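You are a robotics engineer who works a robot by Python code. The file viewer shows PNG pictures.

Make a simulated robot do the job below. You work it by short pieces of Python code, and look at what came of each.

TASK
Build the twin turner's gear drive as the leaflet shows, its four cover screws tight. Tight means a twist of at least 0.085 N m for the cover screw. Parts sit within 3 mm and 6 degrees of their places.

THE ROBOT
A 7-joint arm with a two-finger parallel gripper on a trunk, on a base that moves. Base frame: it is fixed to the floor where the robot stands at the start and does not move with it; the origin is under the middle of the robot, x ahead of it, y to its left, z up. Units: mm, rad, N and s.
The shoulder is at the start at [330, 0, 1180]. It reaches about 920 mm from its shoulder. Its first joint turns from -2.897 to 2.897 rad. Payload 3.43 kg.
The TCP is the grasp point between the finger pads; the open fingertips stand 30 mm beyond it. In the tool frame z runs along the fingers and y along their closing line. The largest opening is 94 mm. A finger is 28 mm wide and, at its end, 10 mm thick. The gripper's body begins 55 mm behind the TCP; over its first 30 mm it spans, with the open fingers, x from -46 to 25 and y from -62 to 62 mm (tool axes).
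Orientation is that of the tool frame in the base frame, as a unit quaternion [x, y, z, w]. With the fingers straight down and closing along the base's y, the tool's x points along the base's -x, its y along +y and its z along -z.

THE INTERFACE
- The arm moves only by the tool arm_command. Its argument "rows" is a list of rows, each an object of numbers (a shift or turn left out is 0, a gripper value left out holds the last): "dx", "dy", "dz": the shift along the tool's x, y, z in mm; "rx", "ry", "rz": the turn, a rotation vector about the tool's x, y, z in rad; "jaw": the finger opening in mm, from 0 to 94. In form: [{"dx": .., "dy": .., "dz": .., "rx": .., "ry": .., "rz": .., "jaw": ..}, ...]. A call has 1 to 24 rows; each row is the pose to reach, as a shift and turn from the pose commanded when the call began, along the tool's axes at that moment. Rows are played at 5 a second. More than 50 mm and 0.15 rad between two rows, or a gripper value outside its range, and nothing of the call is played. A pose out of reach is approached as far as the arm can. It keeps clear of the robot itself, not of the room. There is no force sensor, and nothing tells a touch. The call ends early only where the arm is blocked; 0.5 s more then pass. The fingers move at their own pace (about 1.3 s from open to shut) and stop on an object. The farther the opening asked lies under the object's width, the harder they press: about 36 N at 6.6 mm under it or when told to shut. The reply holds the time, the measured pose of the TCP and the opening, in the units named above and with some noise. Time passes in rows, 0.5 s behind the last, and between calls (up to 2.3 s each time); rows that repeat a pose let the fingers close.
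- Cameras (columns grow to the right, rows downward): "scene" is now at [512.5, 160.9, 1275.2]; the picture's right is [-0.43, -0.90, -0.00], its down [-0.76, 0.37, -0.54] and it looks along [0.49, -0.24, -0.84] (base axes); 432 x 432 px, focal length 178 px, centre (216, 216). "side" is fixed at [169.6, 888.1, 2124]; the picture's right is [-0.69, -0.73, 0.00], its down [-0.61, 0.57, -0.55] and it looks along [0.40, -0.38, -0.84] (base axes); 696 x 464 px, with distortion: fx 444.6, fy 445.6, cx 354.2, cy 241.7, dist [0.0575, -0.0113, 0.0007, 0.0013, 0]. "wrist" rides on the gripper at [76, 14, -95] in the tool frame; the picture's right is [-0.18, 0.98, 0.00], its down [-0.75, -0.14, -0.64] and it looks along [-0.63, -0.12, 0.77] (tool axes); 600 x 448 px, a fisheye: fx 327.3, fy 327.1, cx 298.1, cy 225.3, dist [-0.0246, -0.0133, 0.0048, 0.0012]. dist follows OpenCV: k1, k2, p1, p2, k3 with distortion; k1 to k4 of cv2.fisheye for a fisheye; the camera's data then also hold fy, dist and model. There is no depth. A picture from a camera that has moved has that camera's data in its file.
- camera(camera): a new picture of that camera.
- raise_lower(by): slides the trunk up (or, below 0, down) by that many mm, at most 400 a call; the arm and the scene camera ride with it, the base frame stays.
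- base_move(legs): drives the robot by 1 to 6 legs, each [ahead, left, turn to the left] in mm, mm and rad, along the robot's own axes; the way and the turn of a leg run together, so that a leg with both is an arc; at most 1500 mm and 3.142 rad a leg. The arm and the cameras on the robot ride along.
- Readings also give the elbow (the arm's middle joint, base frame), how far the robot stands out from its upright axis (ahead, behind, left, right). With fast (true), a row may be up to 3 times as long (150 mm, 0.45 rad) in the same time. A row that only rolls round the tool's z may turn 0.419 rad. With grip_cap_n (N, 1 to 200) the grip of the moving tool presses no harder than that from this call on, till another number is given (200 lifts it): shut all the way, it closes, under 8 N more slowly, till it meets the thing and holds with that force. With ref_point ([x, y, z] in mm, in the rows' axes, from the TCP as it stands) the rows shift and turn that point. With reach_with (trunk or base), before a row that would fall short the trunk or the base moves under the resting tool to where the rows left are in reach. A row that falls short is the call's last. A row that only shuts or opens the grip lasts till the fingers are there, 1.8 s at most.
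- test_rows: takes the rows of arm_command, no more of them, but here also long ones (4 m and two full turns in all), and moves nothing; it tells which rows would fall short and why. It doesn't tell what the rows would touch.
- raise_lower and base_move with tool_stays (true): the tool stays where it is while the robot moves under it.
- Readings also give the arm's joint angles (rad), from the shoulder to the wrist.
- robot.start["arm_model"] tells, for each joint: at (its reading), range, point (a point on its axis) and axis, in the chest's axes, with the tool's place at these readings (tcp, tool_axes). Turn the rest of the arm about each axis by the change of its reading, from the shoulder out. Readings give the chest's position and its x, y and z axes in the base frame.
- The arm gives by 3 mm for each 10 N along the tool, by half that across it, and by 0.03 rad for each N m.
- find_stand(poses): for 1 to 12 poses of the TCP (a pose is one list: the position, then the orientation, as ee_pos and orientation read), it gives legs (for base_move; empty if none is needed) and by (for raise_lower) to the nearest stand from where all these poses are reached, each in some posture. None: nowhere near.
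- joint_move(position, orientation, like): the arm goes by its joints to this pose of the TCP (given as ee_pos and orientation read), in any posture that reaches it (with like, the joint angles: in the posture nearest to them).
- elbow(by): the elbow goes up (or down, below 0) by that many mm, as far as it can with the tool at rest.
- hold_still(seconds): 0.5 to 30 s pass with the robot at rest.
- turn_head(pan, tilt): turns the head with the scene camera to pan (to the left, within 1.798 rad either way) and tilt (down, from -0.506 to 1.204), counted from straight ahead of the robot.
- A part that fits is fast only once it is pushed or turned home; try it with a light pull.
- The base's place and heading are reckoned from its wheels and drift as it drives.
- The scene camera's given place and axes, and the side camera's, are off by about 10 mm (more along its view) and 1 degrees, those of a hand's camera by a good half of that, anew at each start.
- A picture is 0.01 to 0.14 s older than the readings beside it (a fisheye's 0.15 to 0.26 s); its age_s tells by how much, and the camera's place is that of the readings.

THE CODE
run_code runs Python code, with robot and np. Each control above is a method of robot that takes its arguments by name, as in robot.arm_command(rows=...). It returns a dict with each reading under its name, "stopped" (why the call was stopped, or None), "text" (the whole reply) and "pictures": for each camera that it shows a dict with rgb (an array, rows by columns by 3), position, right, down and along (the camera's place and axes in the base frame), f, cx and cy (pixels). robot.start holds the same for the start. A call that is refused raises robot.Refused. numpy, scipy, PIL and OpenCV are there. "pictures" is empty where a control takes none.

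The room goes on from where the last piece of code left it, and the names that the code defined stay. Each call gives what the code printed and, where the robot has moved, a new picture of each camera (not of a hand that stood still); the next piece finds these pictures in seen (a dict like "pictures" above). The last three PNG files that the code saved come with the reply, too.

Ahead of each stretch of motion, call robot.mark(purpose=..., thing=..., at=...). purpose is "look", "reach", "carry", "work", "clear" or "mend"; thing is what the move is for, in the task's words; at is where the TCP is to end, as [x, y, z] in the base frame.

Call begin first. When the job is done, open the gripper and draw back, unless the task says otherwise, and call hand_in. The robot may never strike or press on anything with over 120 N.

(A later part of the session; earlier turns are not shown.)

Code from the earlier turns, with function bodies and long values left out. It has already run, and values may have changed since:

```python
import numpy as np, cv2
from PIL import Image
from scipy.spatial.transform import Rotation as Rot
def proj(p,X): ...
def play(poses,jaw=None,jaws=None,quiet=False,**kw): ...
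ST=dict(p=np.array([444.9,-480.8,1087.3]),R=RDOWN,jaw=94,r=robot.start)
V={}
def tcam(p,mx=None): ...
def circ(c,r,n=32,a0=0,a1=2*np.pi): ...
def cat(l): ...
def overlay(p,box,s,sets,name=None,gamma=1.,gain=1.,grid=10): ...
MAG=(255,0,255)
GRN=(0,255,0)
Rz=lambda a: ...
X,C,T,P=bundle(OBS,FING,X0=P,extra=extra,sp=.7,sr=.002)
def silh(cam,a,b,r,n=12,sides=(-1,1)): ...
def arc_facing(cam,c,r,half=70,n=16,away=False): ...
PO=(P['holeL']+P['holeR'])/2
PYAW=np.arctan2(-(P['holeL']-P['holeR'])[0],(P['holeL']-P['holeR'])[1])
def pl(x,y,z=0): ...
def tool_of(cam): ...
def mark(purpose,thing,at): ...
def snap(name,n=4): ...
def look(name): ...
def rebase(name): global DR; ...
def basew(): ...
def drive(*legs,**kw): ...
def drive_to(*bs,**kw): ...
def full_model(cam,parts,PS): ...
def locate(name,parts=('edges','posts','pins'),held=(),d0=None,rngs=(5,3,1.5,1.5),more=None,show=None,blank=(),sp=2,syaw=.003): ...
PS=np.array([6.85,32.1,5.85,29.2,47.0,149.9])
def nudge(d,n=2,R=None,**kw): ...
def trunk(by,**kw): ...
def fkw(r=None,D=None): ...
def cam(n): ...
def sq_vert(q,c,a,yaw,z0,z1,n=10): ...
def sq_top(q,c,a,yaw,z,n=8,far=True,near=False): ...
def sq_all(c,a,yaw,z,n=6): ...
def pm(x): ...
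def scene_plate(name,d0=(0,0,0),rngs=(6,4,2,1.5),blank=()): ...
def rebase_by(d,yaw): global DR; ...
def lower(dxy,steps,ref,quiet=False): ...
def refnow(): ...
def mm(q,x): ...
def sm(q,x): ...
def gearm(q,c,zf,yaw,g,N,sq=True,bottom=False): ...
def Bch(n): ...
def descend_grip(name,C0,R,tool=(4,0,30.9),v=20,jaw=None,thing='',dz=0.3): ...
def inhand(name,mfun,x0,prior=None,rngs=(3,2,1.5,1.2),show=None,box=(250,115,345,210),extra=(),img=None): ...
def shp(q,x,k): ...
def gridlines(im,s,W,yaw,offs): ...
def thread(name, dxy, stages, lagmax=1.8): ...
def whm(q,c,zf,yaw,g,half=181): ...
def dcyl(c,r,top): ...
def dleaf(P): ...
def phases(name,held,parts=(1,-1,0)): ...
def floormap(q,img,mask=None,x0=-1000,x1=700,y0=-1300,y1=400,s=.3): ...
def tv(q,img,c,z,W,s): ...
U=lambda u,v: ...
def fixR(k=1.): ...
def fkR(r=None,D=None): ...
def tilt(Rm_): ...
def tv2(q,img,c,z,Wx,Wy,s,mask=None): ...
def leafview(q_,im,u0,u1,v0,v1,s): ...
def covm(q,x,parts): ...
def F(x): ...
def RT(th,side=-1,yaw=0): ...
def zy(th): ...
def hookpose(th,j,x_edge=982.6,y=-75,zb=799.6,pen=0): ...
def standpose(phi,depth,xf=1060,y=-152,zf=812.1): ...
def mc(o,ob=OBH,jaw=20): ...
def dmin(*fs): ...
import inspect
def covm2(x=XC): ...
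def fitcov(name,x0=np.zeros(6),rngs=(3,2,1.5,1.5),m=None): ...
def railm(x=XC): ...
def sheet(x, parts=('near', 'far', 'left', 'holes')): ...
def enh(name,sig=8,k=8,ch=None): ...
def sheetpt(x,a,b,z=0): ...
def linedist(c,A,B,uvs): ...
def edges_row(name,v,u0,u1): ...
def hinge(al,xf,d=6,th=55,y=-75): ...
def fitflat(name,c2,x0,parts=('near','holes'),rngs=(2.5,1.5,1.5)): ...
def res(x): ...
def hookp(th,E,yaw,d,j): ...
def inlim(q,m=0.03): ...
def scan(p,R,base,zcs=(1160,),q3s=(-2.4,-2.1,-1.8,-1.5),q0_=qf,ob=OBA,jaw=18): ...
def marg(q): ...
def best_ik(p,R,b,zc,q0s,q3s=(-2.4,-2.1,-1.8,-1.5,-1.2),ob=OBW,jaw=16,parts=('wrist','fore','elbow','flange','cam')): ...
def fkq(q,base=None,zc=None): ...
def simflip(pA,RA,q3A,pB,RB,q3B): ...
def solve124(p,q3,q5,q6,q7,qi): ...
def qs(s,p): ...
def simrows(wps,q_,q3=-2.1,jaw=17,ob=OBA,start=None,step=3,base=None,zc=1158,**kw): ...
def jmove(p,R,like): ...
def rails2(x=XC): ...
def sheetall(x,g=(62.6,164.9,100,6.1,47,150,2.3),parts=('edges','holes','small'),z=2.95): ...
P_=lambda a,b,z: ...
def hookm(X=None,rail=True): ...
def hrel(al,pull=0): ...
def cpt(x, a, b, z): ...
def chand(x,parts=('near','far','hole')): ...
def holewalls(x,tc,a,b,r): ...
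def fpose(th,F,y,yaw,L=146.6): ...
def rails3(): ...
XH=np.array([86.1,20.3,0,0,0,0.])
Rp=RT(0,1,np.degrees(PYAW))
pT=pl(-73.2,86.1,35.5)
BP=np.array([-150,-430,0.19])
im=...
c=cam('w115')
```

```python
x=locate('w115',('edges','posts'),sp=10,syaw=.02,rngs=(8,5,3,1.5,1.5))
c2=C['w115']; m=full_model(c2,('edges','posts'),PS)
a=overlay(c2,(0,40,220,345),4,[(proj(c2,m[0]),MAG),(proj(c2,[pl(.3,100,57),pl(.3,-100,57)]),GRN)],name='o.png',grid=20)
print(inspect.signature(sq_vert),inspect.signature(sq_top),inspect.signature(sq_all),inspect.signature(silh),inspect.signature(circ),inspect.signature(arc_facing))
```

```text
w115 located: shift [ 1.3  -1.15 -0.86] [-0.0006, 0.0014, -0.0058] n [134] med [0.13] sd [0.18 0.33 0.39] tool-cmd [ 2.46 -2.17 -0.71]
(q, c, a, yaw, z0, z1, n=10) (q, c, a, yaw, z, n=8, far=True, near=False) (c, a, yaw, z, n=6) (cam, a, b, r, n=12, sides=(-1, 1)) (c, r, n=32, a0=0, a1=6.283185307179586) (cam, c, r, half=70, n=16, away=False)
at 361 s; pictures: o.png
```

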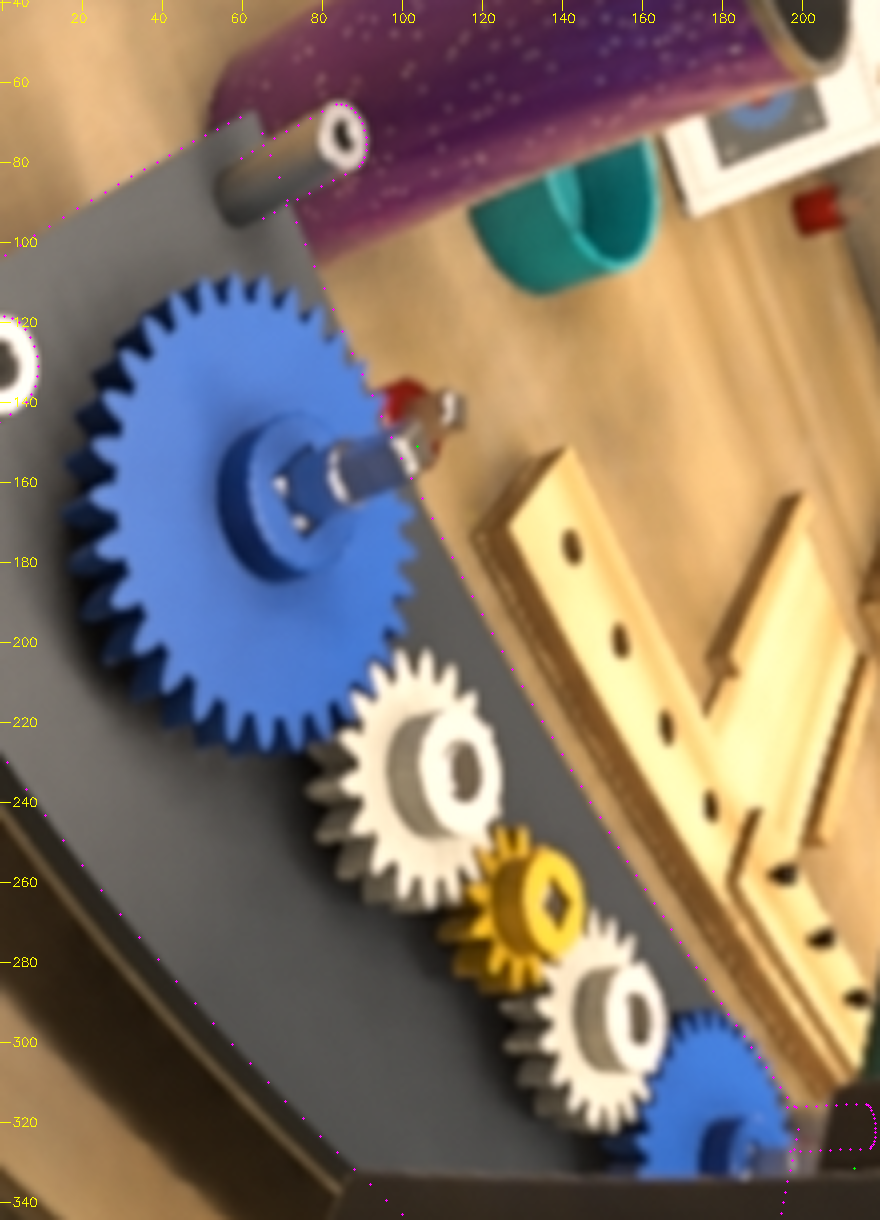

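```python
rebase('w115')
print(ST['p'],fkw())
mark('carry','clear cover',pT)
trunk(-98)
look('w116')
x=locate('w116',('edges','posts'),sp=3,syaw=.005,rngs=(4,3,1.5,1.5))
c2=C['w116']; m=full_model(c2,('edges','posts'),PS)
a=overlay(c2,(60,0,340,330),4,[(proj(c2,m[0]),MAG),(proj(c2,[pl(.3,100,57),pl(.3,-100,57)]),GRN)],name='o.png',grid=20)
```

```text
rebased by -0.0058 base in world [-157.13 -428.46    0.18]
[ 665.48   92.97 1037.2 ] [ 666.37   93.18 1037.09]
 t 362.8 ee [665.42  92.54 938.5 ] ee-cmd [-0.05 -0.43 -3.2 ] rot [0.0, 0.002, -0.001] jaw 5.7 q [-0.32, 1.84, -2.16, 1.41, -2.65, 1.72, 0.51] 
 t 363.3 ee [665.33  92.54 938.2 ] ee-cmd [-0.15 -0.43 -3.5 ] rot [0.0, 0.002, -0.001] jaw 5.7 q [-0.32, 1.84, -2.16, 1.41, -2.65, 1.72, 0.51] 
w116 located: shift [ 1.02  0.62 -0.05] [0.0008, 0.0017, -0.0028] n [130] med [0.2] sd [0.12 0.15 0.17] tool-cmd [ 2.13 -0.37 -3.32]
at 363 s; pictures: scene, wrist, side, o.png
```

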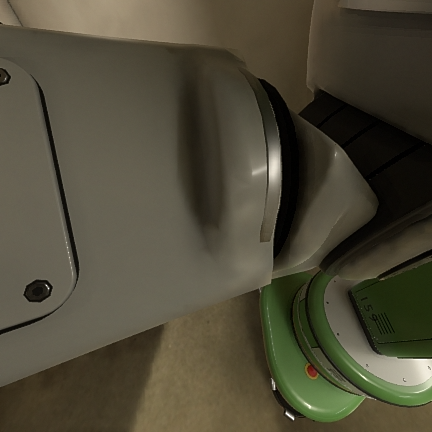

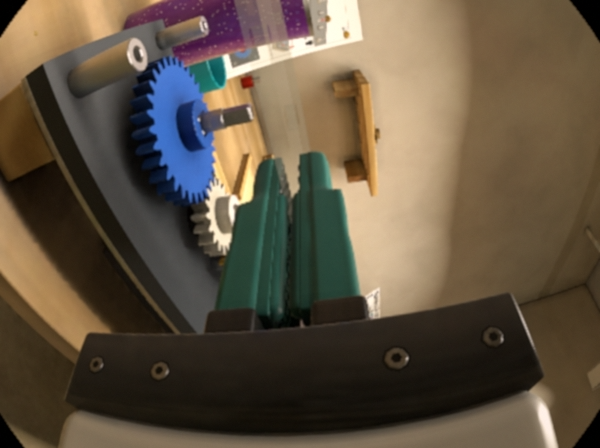

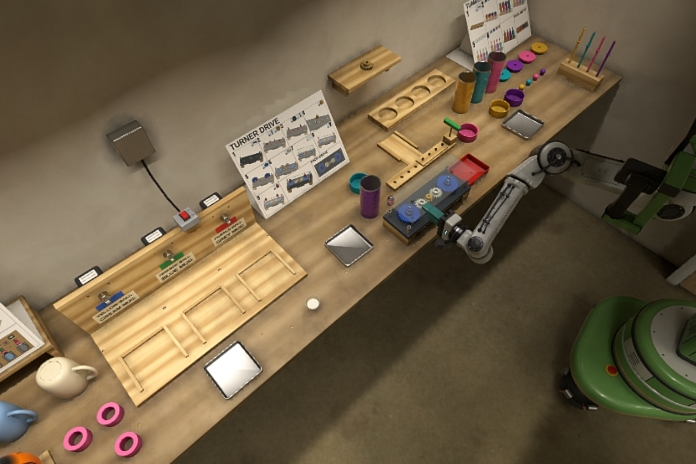

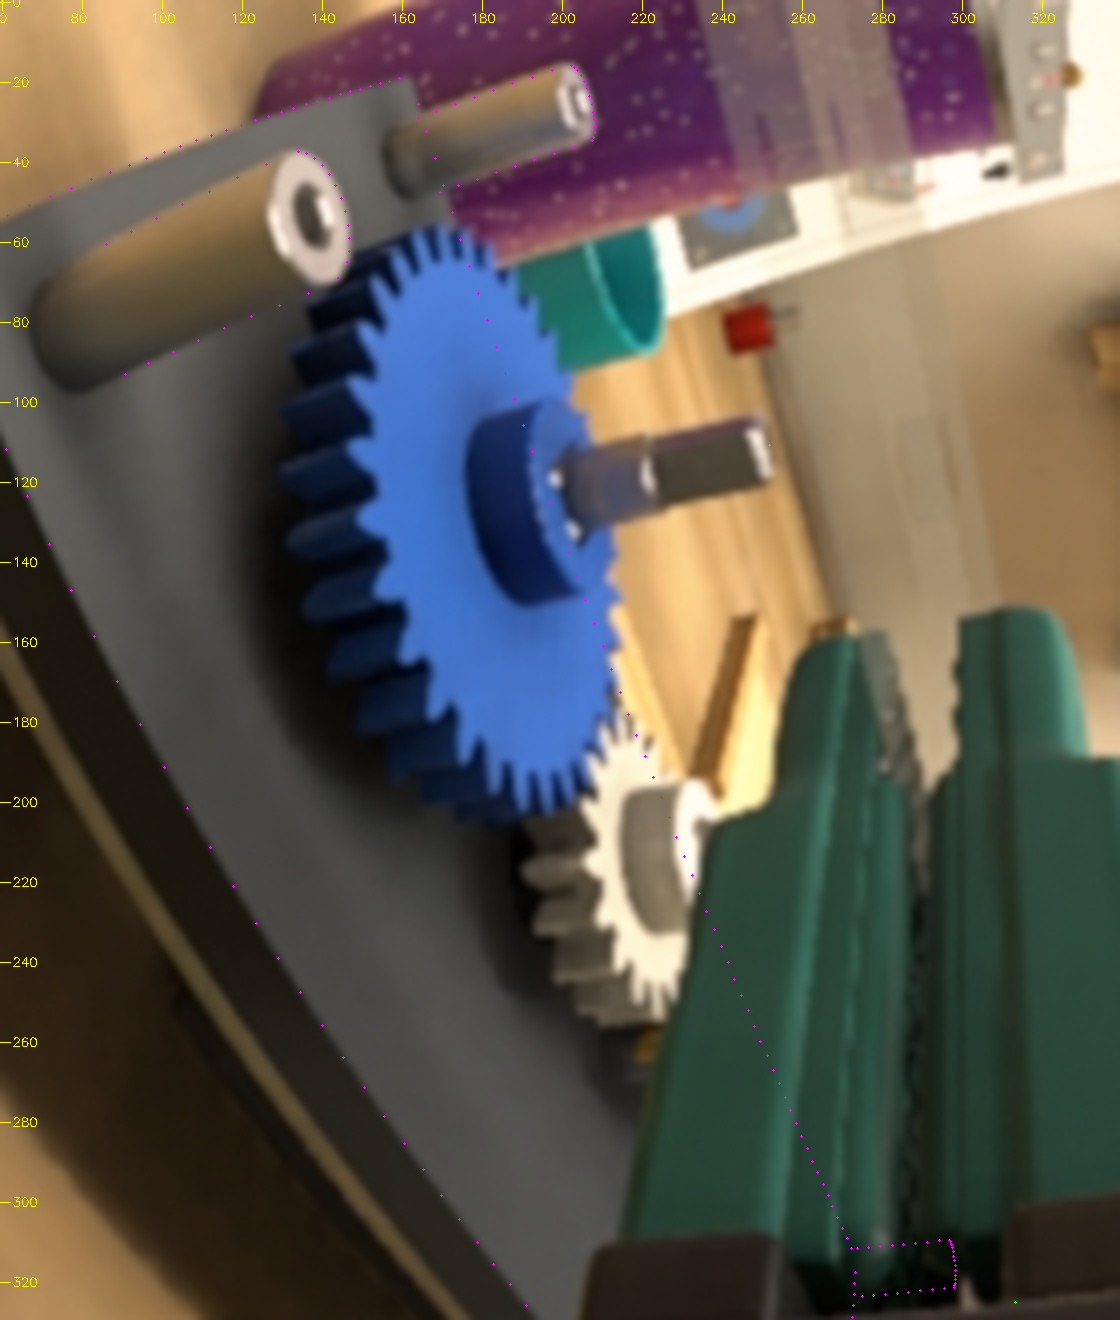

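```python
snap('w116b',n=12)
def profile_line(name,A,B,n=40,half=6,step=.25,ch=None):
    tc=tcam(V[name]); P=proj(tc,np.linspace(A,B,n)); t=P[-1]-P[0]; t/=np.linalg.norm(t); nn=np.array([t[1],-t[0]])
    if nn[0]<0: nn=-nn
    s=np.arange(-half,half+1e-6,step); G=P[:,None,:]+s[None,:,None]*nn
    im=cv2.remap(V[name]['f32'],G[...,0].astype(np.float32),G[...,1].astype(np.float32),cv2.INTER_CUBIC)
    return s,im
def edge_off(name,A,B,**k):
    s,im=profile_line(name,A,B,**k); pr=np.median(np.gradient(im,axis=1),axis=0); g=np.linalg.norm(pr,axis=1); i=np.argmax(g); w=np.maximum(g-.5*g[i],0)*(np.abs(s-s[i])<2); return float((w*s).sum()/w.sum()),float(g[i]*4)
for nm in('w113b','w115','w116b'):
    print(nm)
    for lab,a,z,bs in(('near bot',-62.6,-2.95,((108,125),(125,142),(152,160))),('near top',-62.6,2.95,((108,125),(125,142),(152,160))),('far top',62.6,2.95,((55,80),(80,110),(110,140),(152,162)))):
        print('  ',lab,[np.round(edge_off(nm,cpt(XH,a,b0,z),cpt(XH,a,b1,z),half=4),2).tolist() for b0,b1 in bs])
tc=tcam(V['w116b']); q=enh('w116b',8,8); q.update({k:tc[k] for k in('position','right','down','along')}); x0=XH
a=overlay(q,(205,0,315,160),8,[(proj(tc,chand(x0)[0]),MAG),(proj(tc,holewalls(x0,tc,0,100,6.8)[0]),GRN),(proj(tc,holewalls(x0,tc,-47,150,3.4)[0]),GRN),(proj(tc,holewalls(x0,tc,47,150,3.4)[0]),GRN)],name='o.png',grid=10)
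```

```text
w113b
   near bot [[-1.01, 4.95], [-0.98, 5.65], [0.74, 39.46]]
   near top [[-0.44, 18.14], [-0.28, 21.09], [-0.21, 19.61]]
   far top [[0.32, 9.91], [-0.1, 3.46], [2.38, 2.7], [1.6, 3.03]]
w115
   near bot [[-0.63, 10.8], [-0.44, 3.45], [0.21, 6.65]]
   near top [[-0.22, 7.65], [-0.08, 4.05], [-3.85, 11.58]]
   far top [[-0.62, 22.44], [-0.48, 26.32], [-0.71, 19.54], [-0.55, 27.43]]
w116b
   near bot [[-0.35, 12.85], [-0.2, 11.75], [-0.3, 22.05]]
   near top [[-0.44, 4.53], [0.12, 2.68], [0.49, 19.02]]
   far top [[-0.99, 9.66], [-0.62, 2.97], [-0.64, 5.31], [0.01, 36.33]]
at 363 s; pictures: o.png
```

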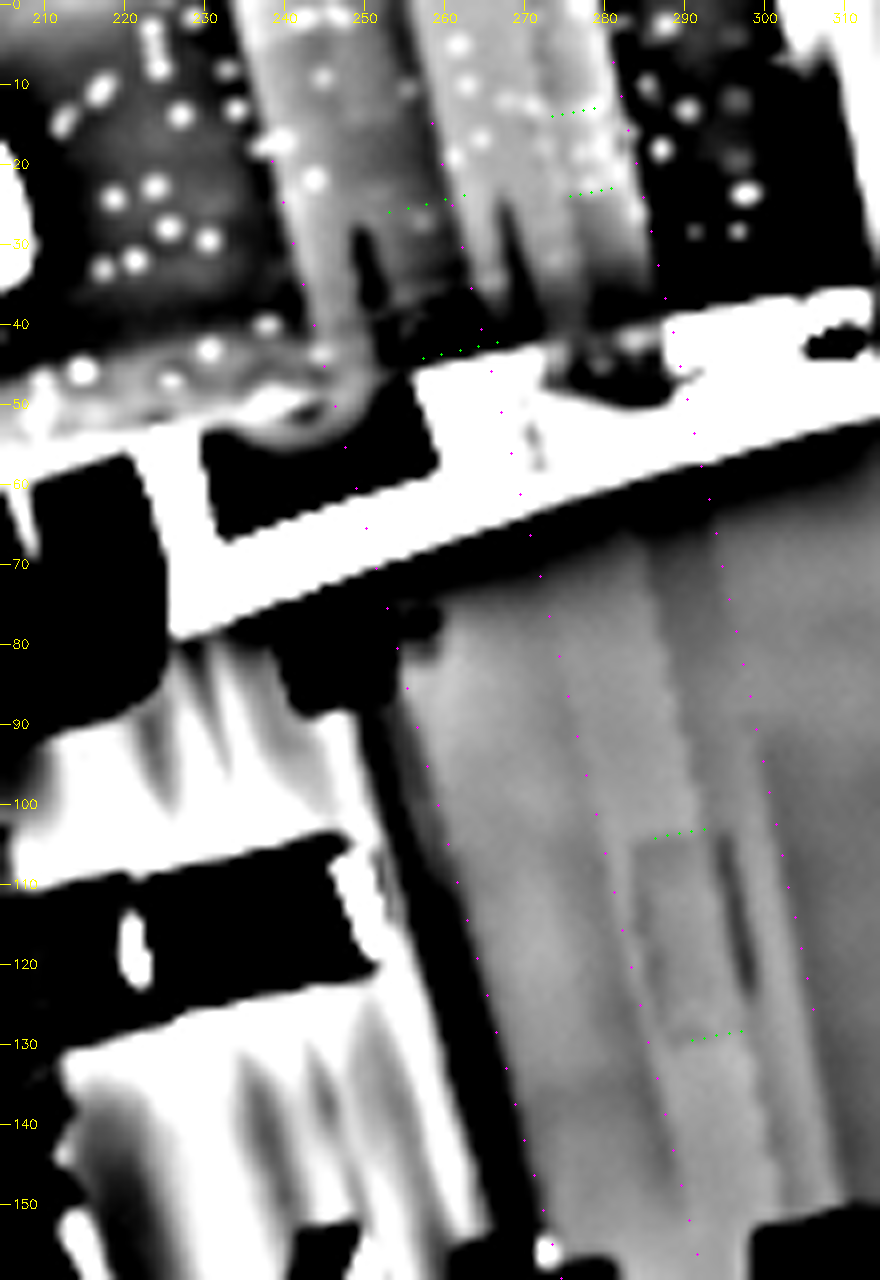

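```python
def topl(X): return (np.atleast_2d(X)-PO)@Rz(PYAW)
def covinplate(c2,x=XH):
    tp,tR=tool_of(c2); W_=lambda a,b,z:topl(tp+tR@cpt(x,a,b,z))[0]
    return dict(L=W_(0,100,-2.95),R=W_(0,-100,-2.95),nl=W_(-47,150,-2.95),fl=W_(47,150,-2.95),fr=W_(47,-150,-2.95))
XH=np.array([86.1,20.3,-.1,0.003,0,0.])
print(cpt(XH,62.6,86,2.95),cpt(np.r_[XH[:2],0,0,0,0],62.6,86,2.95))
for n in('w115','w116'):
    tp,tR=tool_of(C[n]); print(n,np.round((Rot.from_matrix(tR)*Rp.inv()).as_rotvec(),4).tolist(),{k:np.round(v,2).tolist() for k,v in covinplate(C[n]).items()})
print(np.round((fkR()*Rp.inv()).as_rotvec(),4).tolist())
m=full_model(C['w116'],('edges',),PS); print(np.round(topl(m[0]).min(0),2),np.round(topl(m[0]).max(0),2))
```

```text
[ -0.1    2.54 135.81] [ -0.1    2.95 135.8 ]
w115 [0.0006, 0.0012, -0.0069] {'L': [-0.22, 91.99, 171.76], 'R': [-1.6, -108.01, 171.65], 'nl': [-46.88, 142.31, 171.85], 'fl': [47.12, 141.67, 171.73], 'fr': [45.06, -158.33, 171.56]}
w116 [0.0016, 0.0025, -0.008] {'L': [0.76, 92.58, 73.56], 'R': [-0.84, -107.41, 73.25], 'nl': [-45.84, 142.95, 73.76], 'fl': [48.16, 142.2, 73.52], 'fr': [45.76, -157.79, 73.06]}
[0.0024, 0.0033, -0.007]
[ -62.5 -165.2    0. ] [ 62.5 165.2   0. ]
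at 363 s; pictures: none, as the robot has not moved
```

```python
def cov_corr(c2,z):
    d=covinplate(c2); yaw=-np.arctan2(-(d['L'][0]-d['R'][0]),d['L'][1]-d['R'][1]); tp=topl(tool_of(c2)[0])[0]
    mid=(d['L']+d['R'])/2; mid2=tp+Rz(yaw)@(mid-tp); return Rz(PYAW)@(np.array([.3,0,z])-mid2),yaw
d,yw=cov_corr(C['w116'],60); print(d,yw); yw=.0077
R1=Rot.from_euler('z',yw)*ST['R']
nudge(d,n=3,R=R1,jaw=0)
look('w117')
x=locate('w117',('edges','posts'),sp=2,syaw=.004,rngs=(4,3,1.5,1.5))
c2=C['w117']; print({k:np.round(v,2).tolist() for k,v in covinplate(c2).items()},cov_corr(c2,60),np.round((fkR()*Rp.inv()).as_rotvec(),4).tolist())
m=full_model(c2,('edges','posts'),PS); tc=tcam(V['w117'])
a=overlay(c2,(100,0,320,180),6,[(proj(c2,m[0]),MAG),(proj(tc,holewalls(XH,tc,0,100,6.8)[0]),GRN),(proj(c2,silh(c2,pl(.3,100,31),pl(.3,100,41),5.6)[0]),MAG)],name='o.png',grid=20)
```

```text
[ -0.25   6.84 -13.41] 0.00797596539861945
 t 364.8 ee [666.37  98.69 924.4 ] ee-cmd [ 1.14 -1.12 -3.89] rot [0.0, 0.002, 0.003] jaw 5.7 q [-0.33, 1.81, -2.17, 1.38, -2.66, 1.71, 0.52] 
w117 located: shift [-0.22 -0.78 -0.36] [-0.0002, 0.0008, -0.0002] n [120] med [0.18] sd [0.12 0.15 0.15] tool-cmd [ 1.38 -2.53 -3.91]
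{'L': [-0.42, 97.87, 59.6], 'R': [-0.32, -102.13, 59.35], 'nl': [-47.45, 147.85, 59.75], 'fl': [46.55, 147.9, 59.57], 'fr': [46.71, -152.1, 59.2]} (array([0.75, 2.16, 0.53]), np.float64(-0.0005215605232187255)) [0.0014, 0.0001, 0.0006]
at 365 s; pictures: scene, wrist, side, o.png
```

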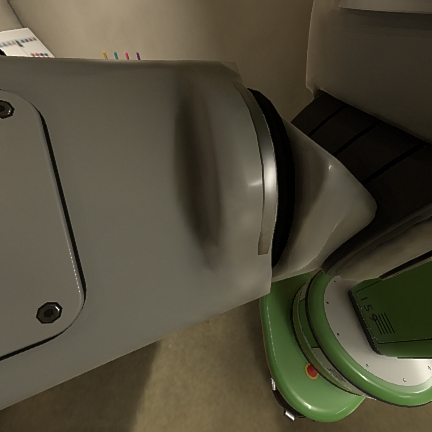

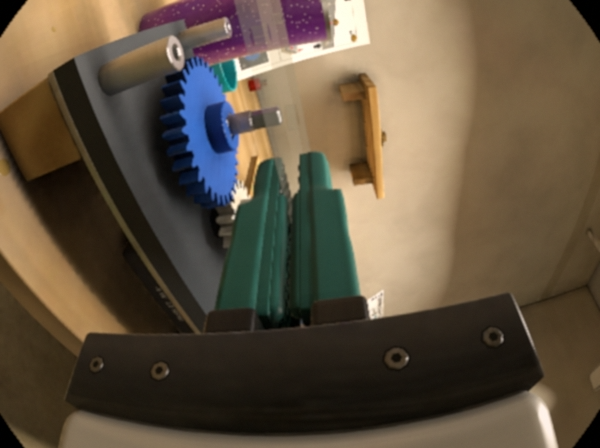

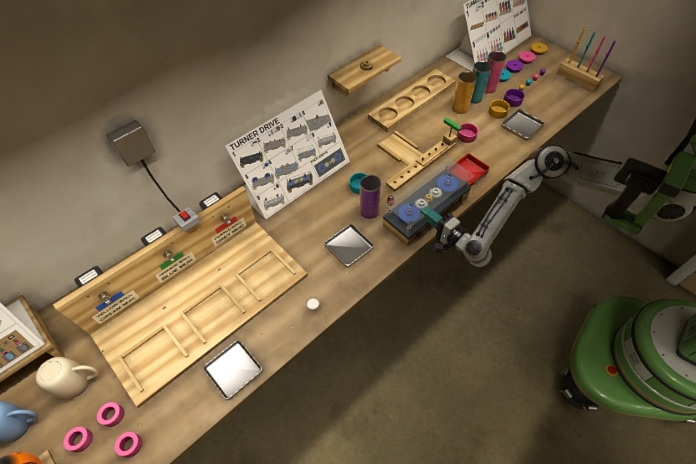

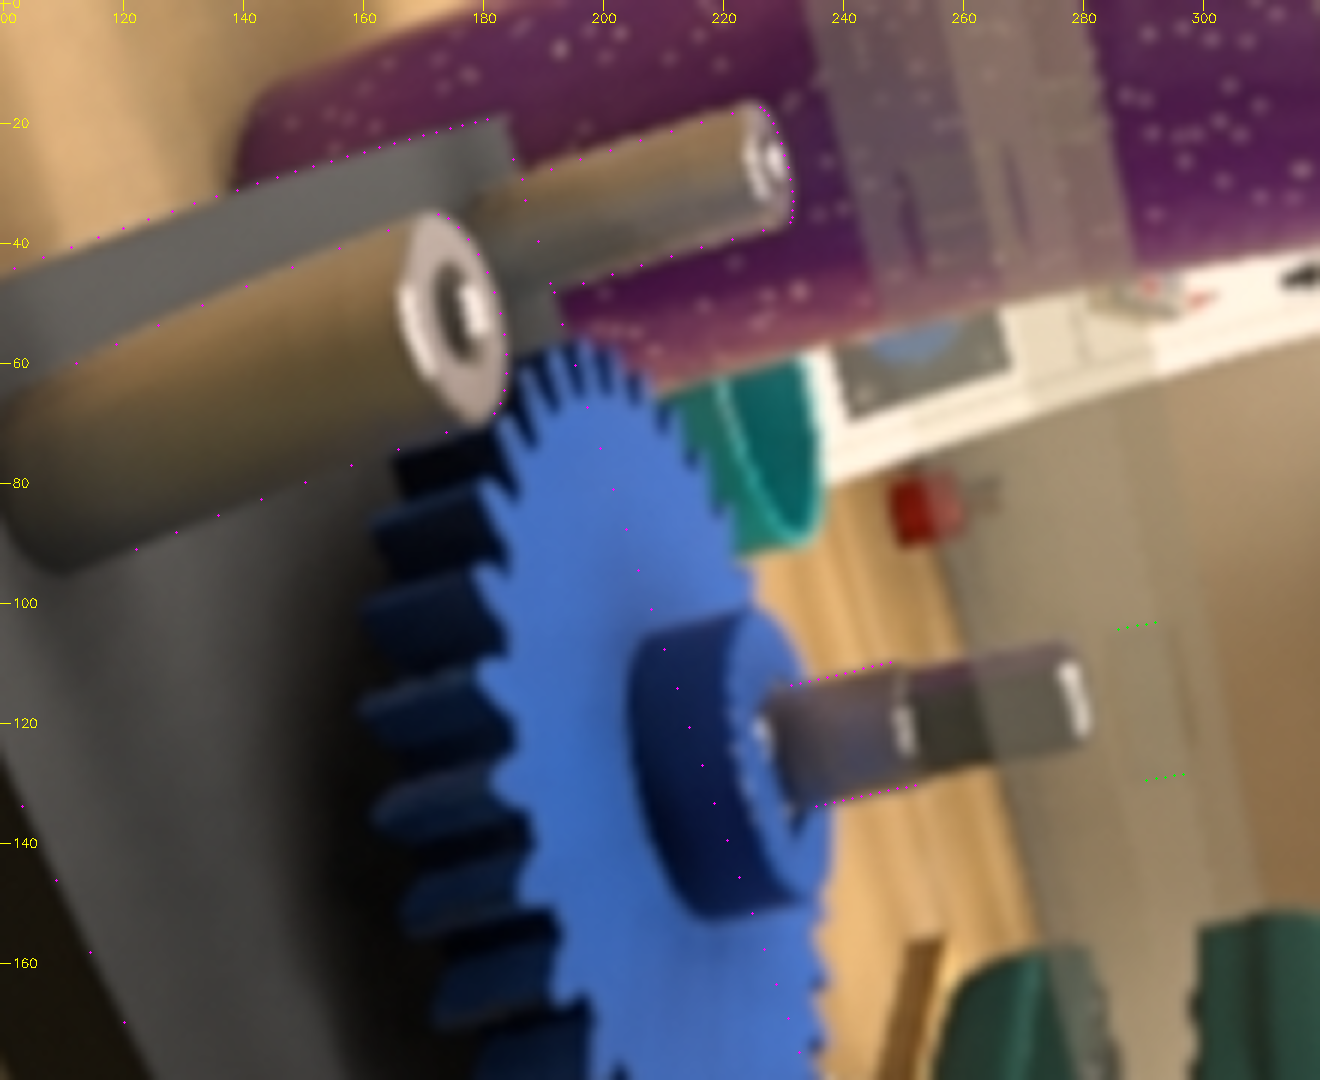

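```python
d,yw=cov_corr(C['w117'],58.8); print(d)
nudge(d,n=1,jaw=0)
look('w118')
x=locate('w118',('edges','posts'),sp=2,syaw=.004,rngs=(3,2,1.5,1.5))
c2=C['w118']; print({k:np.round(v,2).tolist() for k,v in covinplate(c2).items()},cov_corr(c2,58),np.round((fkR()*Rp.inv()).as_rotvec(),4).tolist())
tc=tcam(V['w118'])
a=overlay(c2,(200,70,320,160),10,[(proj(tc,holewalls(XH,tc,0,100,6.8)[0]),GRN),(proj(c2,silh(c2,pl(.3,100,31),pl(.3,100,66),5.6,n=30)[0]),MAG)],name='o.png',grid=20)
```

```text
[ 0.75  2.16 -0.67]
 t 365.9 ee [667.23  99.75 923.2 ] ee-cmd [ 1.25 -2.22 -4.42] rot [0.0, 0.002, 0.003] jaw 5.7 q [-0.34, 1.81, -2.17, 1.37, -2.67, 1.7, 0.52] 
w118 located: shift [ 0.43  0.5  -0.25] [0.0015, 0.0013, -0.0018] n [119] med [0.16] sd [0.12 0.15 0.15] tool-cmd [ 1.66 -1.28 -4.03]
{'L': [0.58, 101.19, 58.82], 'R': [0.42, -98.81, 58.8], 'nl': [-46.39, 151.23, 58.9], 'fl': [47.61, 151.15, 58.74], 'fr': [47.38, -148.85, 58.72]} (array([-0.28, -1.24, -0.81]), np.float64(0.0007954233026706037)) [0.001, 0.0016, 0.0034]
at 366 s; pictures: scene, wrist, side, o.png
```

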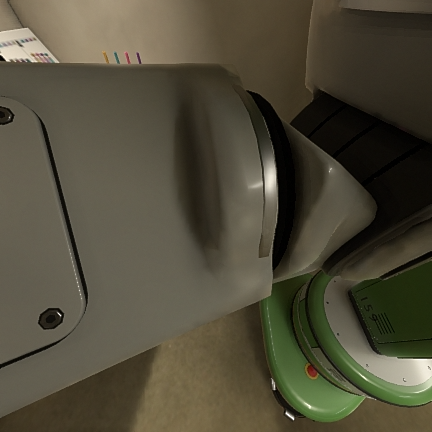

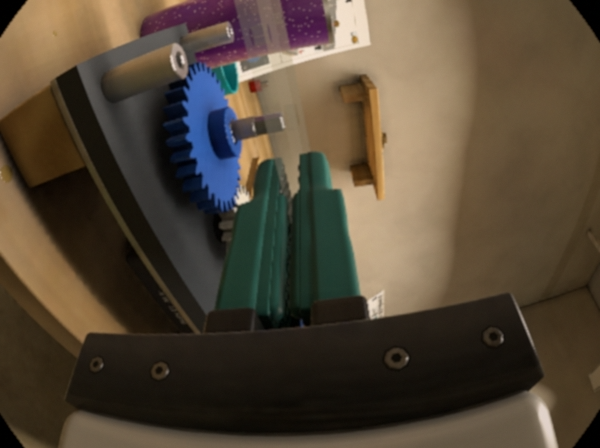

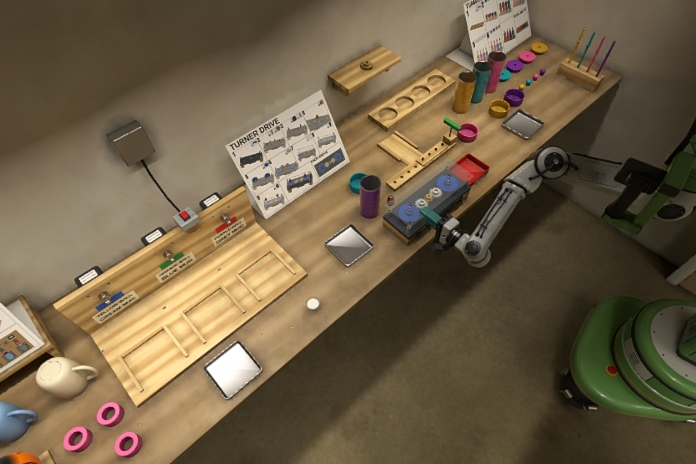

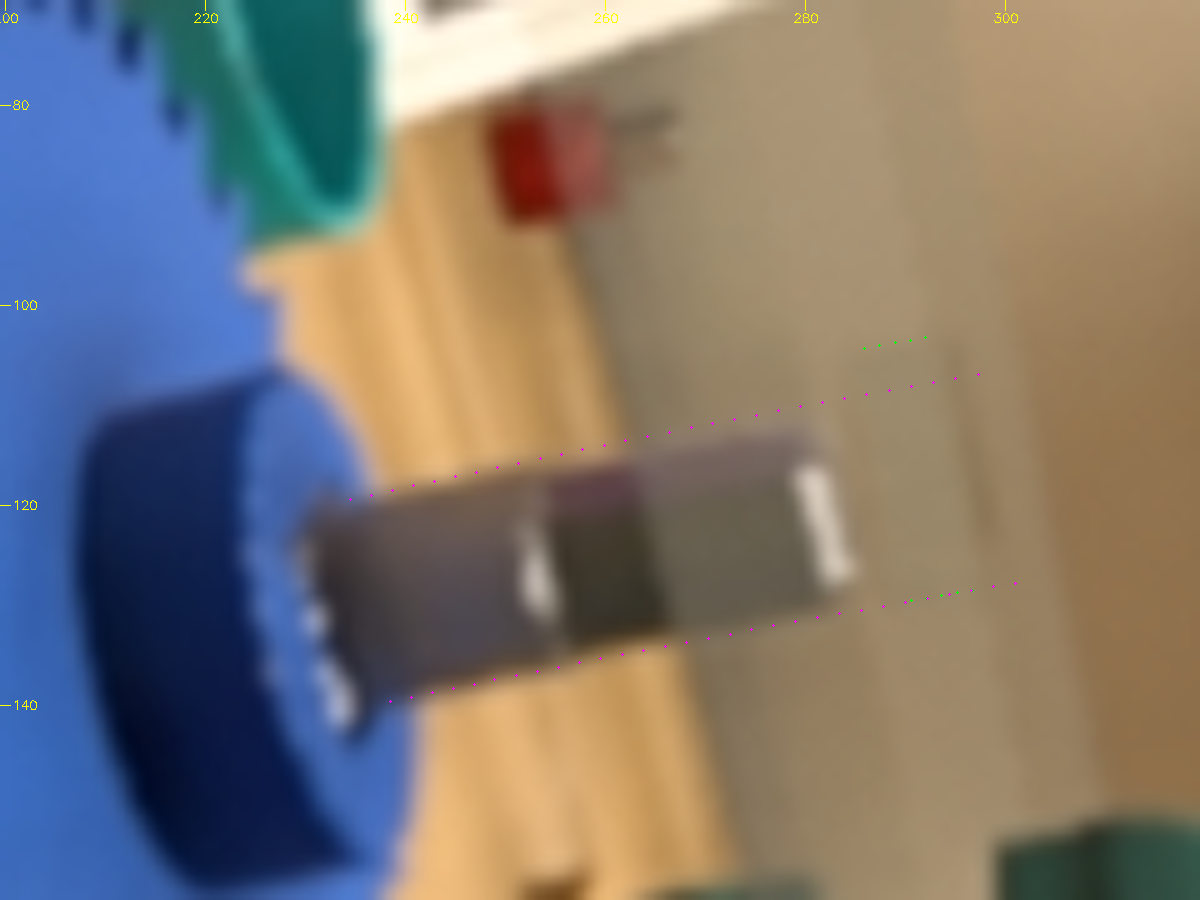

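```python
f0=fkw(); p0=ST['p'].copy(); R1=ST['R']
play([(p0+[-.25,-1.0,-1],R1),(p0+[-.25,-1.0,-3.5],R1),(p0+[-.25,-1.0,-6],R1)],jaw=0)
look('w119'); print('moved',fkw()-f0)
x=locate('w119',('edges','posts'),sp=2,syaw=.004,rngs=(3,2,1.5,1.5))
c2=C['w119']; print({k:np.round(v,2).tolist() for k,v in covinplate(c2).items()},cov_corr(c2,53),np.round((fkR()*Rp.inv()).as_rotvec(),4).tolist())
def covedges(nm):
    for lab,a,z,bs in(('near bot',-62.6,-2.95,((108,125),(125,142),(152,160))),('far top',62.6,2.95,((55,80),(80,110),(110,140),(152,162)))):
        print('  ',lab,[np.round(edge_off(nm,cpt(XH,a,b0,z),cpt(XH,a,b1,z),half=5),2).tolist() for b0,b1 in bs])
covedges('w118'); covedges('w119')
tc=tcam(V['w119'])
a=overlay(c2,(200,70,320,160),10,[(proj(tc,holewalls(XH,tc,0,100,6.8)[0]),GRN),(proj(c2,silh(c2,pl(.3,100,31),pl(.3,100,66),5.6,n=30)[0]),MAG)],name='o.png',grid=20)
```

```text
t 366.8 ee [666.78 100.67 917.4 ] ee-cmd [ 1.05 -0.29 -4.22] rot [0.0, 0.002, 0.003] jaw 5.7 q [-0.34, 1.8, -2.17, 1.37, -2.67, 1.71, 0.52] 
 t 367.3 ee [666.68 100.68 917.3 ] ee-cmd [ 0.95 -0.29 -4.32] rot [0.0, 0.002, 0.003] jaw 5.7 q [-0.34, 1.8, -2.17, 1.37, -2.67, 1.71, 0.52] 
moved [ 0.74 -1.28 -4.15]
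w119 located: shift [ 0.39 -0.58 -0.53] [0.0003, -0.0001, -0.0008] n [116] med [0.19] sd [0.13 0.15 0.16] tool-cmd [ 2.12 -1.36 -3.51]
{'L': [0.79, 100.18, 53.43], 'R': [0.81, -99.82, 53.22], 'nl': [-46.21, 150.18, 53.51], 'fl': [47.79, 150.18, 53.46], 'fr': [47.81, -149.82, 53.14]} (array([-0.5 , -0.17, -0.32]), np.float64(-6.493487511485946e-05)) [0.0024, 0.0006, 0.001]
   near bot [[-2.33, 14.77], [-2.08, 14.45], [-0.2, 24.16]]
   far top [[-0.42, 9.2], [0.08, 2.28], [1.65, 3.76], [0.91, 36.26]]
   near bot [[0.14, 20.89], [0.29, 8.31], [-0.57, 30.7]]
   far top [[-0.43, 8.63], [0.06, 2.04], [-0.71, 4.61], [0.99, 31.43]]
at 367 s; pictures: scene, wrist, side, o.png
```

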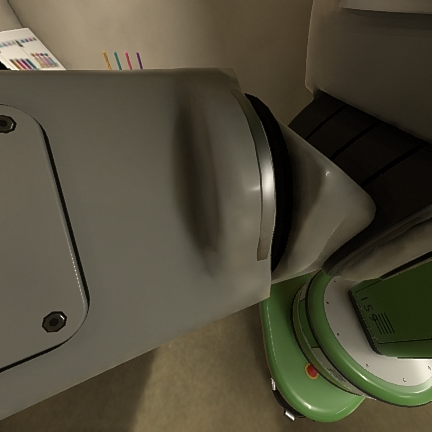

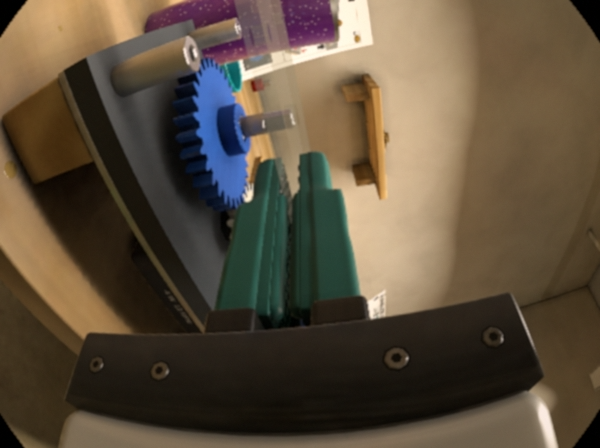

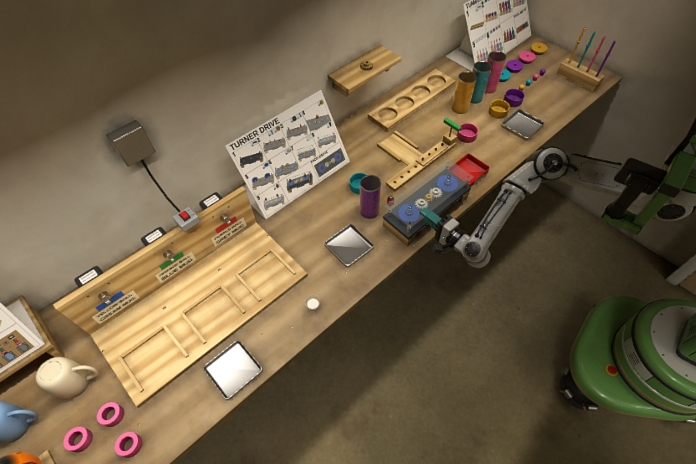

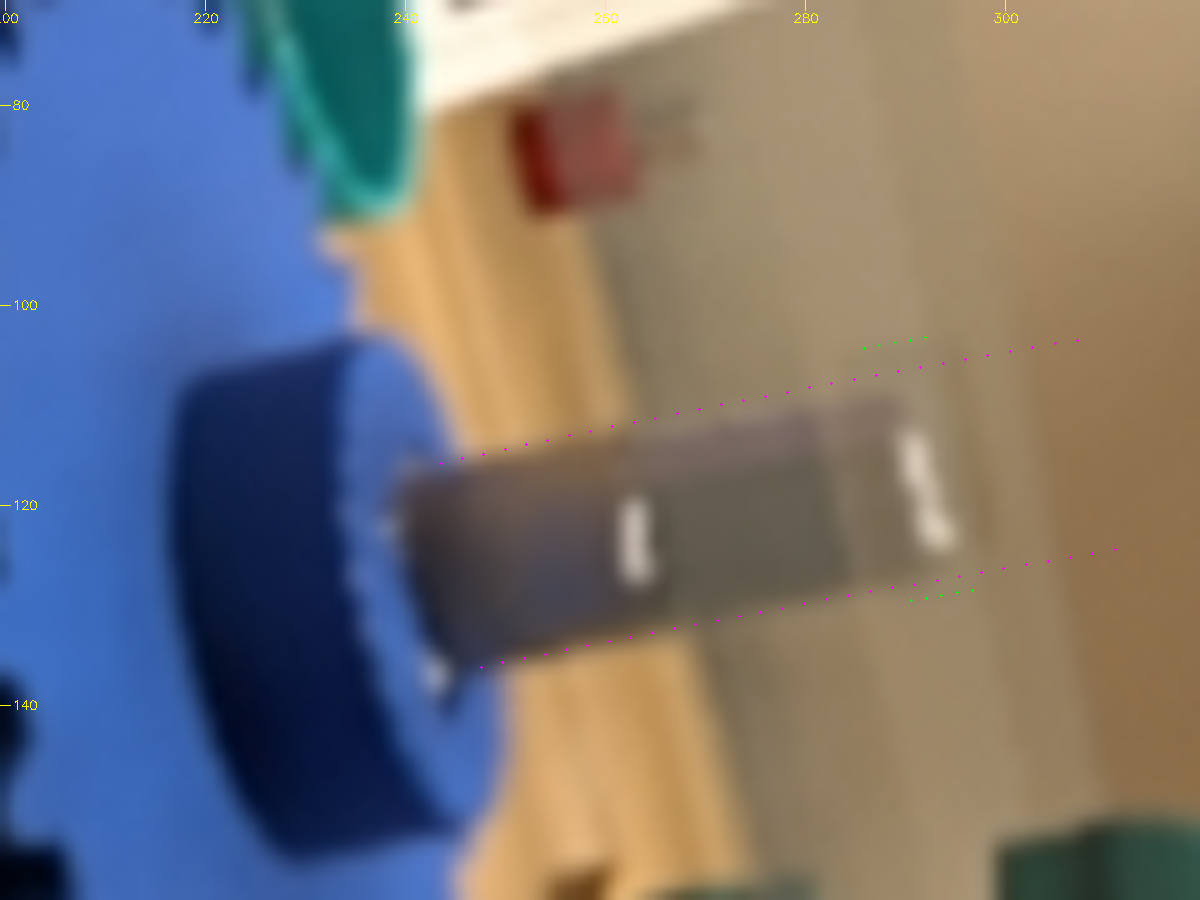

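```python
f0=fkw(); p0=ST['p'].copy(); dxy=np.array([-.45,-.15,0])
play([(p0+dxy+[0,0,-z],R1) for z in(3,7,11,14.5)],jaw=0)
mv=fkw()-f0; rt=(fkR()*Rp.inv()).as_rotvec(); print('moved',mv,np.round(rt,4))
if mv[2]<-12.3 and np.abs(rt).max()<.008:
    play([(p0+dxy+[0,0,-z],R1) for z in(17.5,20,21.5)],jaw=0)
look('w120'); print('moved',fkw()-f0)
x=locate('w120',('edges','posts'),sp=2,syaw=.004,rngs=(3,2,1.5,1.5))
c2=C['w120']; print({k:np.round(v,2).tolist() for k,v in covinplate(c2).items()},cov_corr(c2,32.3),np.round((fkR()*Rp.inv()).as_rotvec(),4).tolist())
covedges('w120')
tc=tcam(V['w120'])
a=overlay(c2,(200,0,340,160),8,[(proj(tc,cat([holewalls(XH,tc,0,100,6.8),holewalls(XH,tc,47,150,3.4),holewalls(XH,tc,-47,150,3.4),chand(XH)])[0]),GRN),(proj(c2,full_model(c2,('posts',),PS)[0]),MAG)],name='o.png',grid=20)
```

```text
t 368.4 ee [665.58 100.64 906.  ] ee-cmd [ 0.3  -0.18 -1.12] rot [0.004, -0.01, 0.003] jaw 5.7 q [-0.35, 1.77, -2.18, 1.35, -2.69, 1.71, 0.54] 
moved [ -0.6    0.93 -12.82] [ 0.   -0.01 -0.  ]
 t 368.9 ee [665.48 100.65 905.8 ] ee-cmd [ 0.2  -0.17 -1.32] rot [0.004, -0.01, 0.003] jaw 5.7 q [-0.35, 1.77, -2.18, 1.35, -2.69, 1.72, 0.54] 
moved [ -0.8    0.61 -12.61]
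w120 located: shift [ 0.28  0.07 -1.13] [-0.0002, 0.0038, -0.0011] n [116] med [0.2] sd [0.14 0.15 0.13] tool-cmd [ 1.94 -0.51 -1.28]
{'L': [0.22, 100.64, 41.87], 'R': [-0.43, -99.36, 41.25], 'nl': [-46.62, 150.79, 41.61], 'fl': [47.37, 150.48, 42.43], 'fr': [46.41, -149.51, 41.5]} (array([ 0.11, -0.87, -9.26]), np.float64(0.003207846965349569)) [0.0026, -0.0114, -0.0023]
   near bot [[-0.49, 20.08], [-4.56, 15.87], [-0.07, 7.81]]
   far top [[-0.26, 7.65], [0.36, 1.86], [1.99, 6.72], [1.1, 35.8]]
at 369 s; pictures: scene, wrist, side, o.png
```

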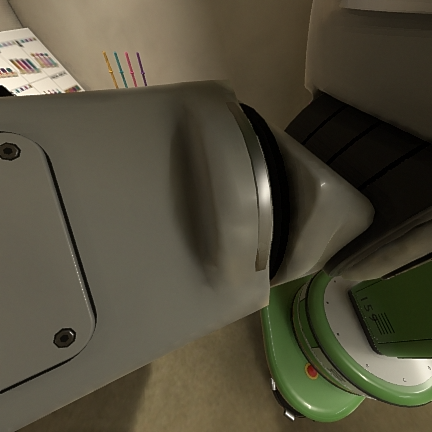

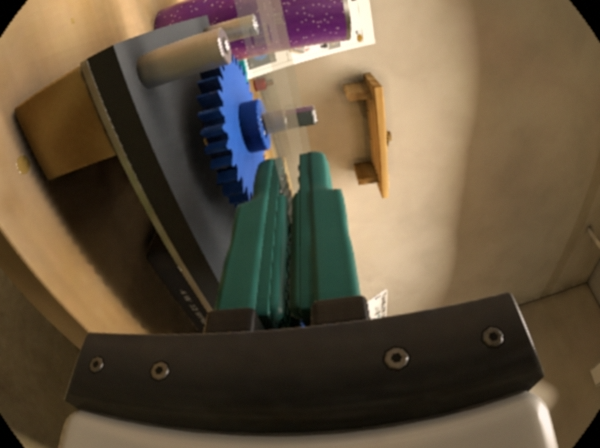

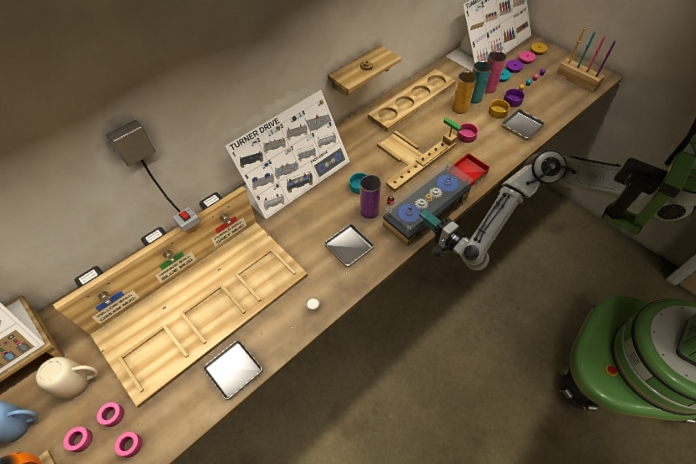

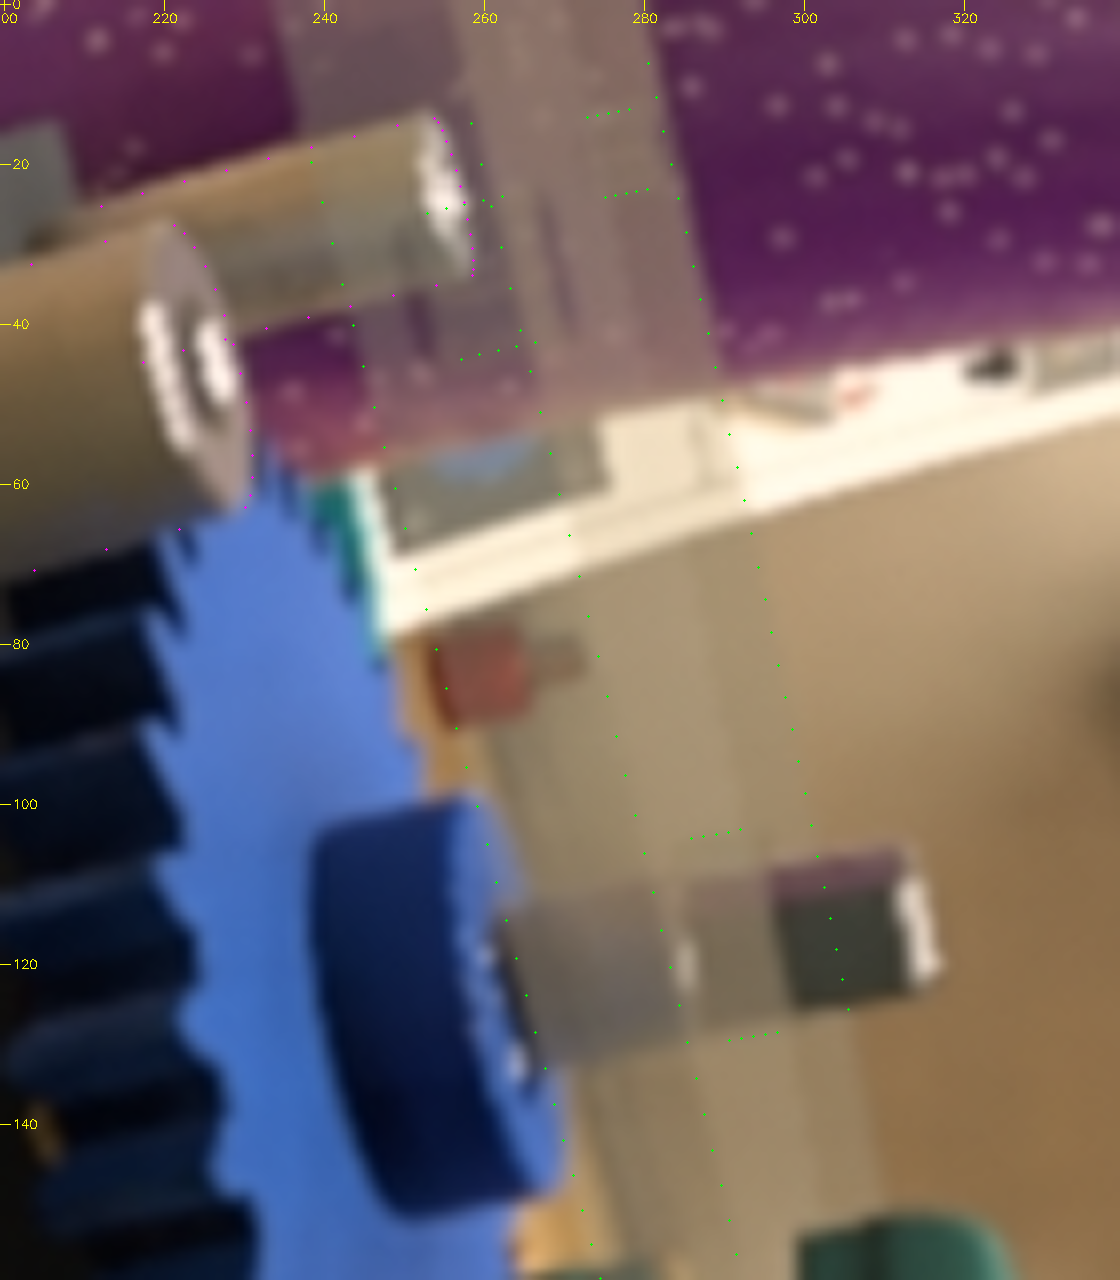

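```python
f0=fkw(); p0=ST['p'].copy()
play([(p0+[0,-.3,1.8],R1),(p0+[.1,-1.1,1.8],R1),(p0+[.1,-1.1,0],R1),(p0+[.1,-1.1,-1.5],R1)],jaw=0)
look('w121'); print('moved',fkw()-f0)
x=locate('w121',('edges','posts'),sp=2,syaw=.004,rngs=(3,2,1.5,1.5))
c2=C['w121']; print({k:np.round(v,2).tolist() for k,v in covinplate(c2).items()},cov_corr(c2,32.3),np.round((fkR()*Rp.inv()).as_rotvec(),4).tolist())
tc=tcam(V['w121'])
a=overlay(c2,(200,0,340,160),8,[(proj(tc,cat([holewalls(XH,tc,0,100,6.8),holewalls(XH,tc,47,150,3.4),holewalls(XH,tc,-47,150,3.4),chand(XH)])[0]),GRN),(proj(c2,full_model(c2,('posts',),PS)[0]),MAG)],name='o.png',grid=20)
```

```text
t 370.0 ee [667.07 100.56 901.5 ] ee-cmd [ 1.69  0.84 -4.12] rot [0.0, 0.002, 0.003] jaw 5.7 q [-0.35, 1.77, -2.18, 1.35, -2.69, 1.71, 0.54] 
 t 370.5 ee [667.17 100.55 901.7 ] ee-cmd [ 1.79  0.84 -3.92] rot [0.0, 0.002, 0.003] jaw 5.7 q [-0.35, 1.77, -2.18, 1.35, -2.69, 1.71, 0.54] 
moved [ 0.62 -1.02 -3.61]
w121 located: shift [ 0.22  0.01 -0.59] [-0.0007, 0.0009, -0.0026] n [110] med [0.19] sd [0.15 0.14 0.13] tool-cmd [ 2.16  0.04 -3.05]
{'L': [0.49, 100.2, 37.62], 'R': [0.17, -99.8, 37.58], 'nl': [-46.43, 150.27, 37.82], 'fl': [47.57, 150.12, 37.43], 'fr': [47.09, -149.87, 37.38]} (array([-0.17, -0.31, -5.3 ]), np.float64(0.0015997709122201598)) [0.0018, 0.0024, 0.0008]
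at 370 s; pictures: scene, wrist, side, o.png
```

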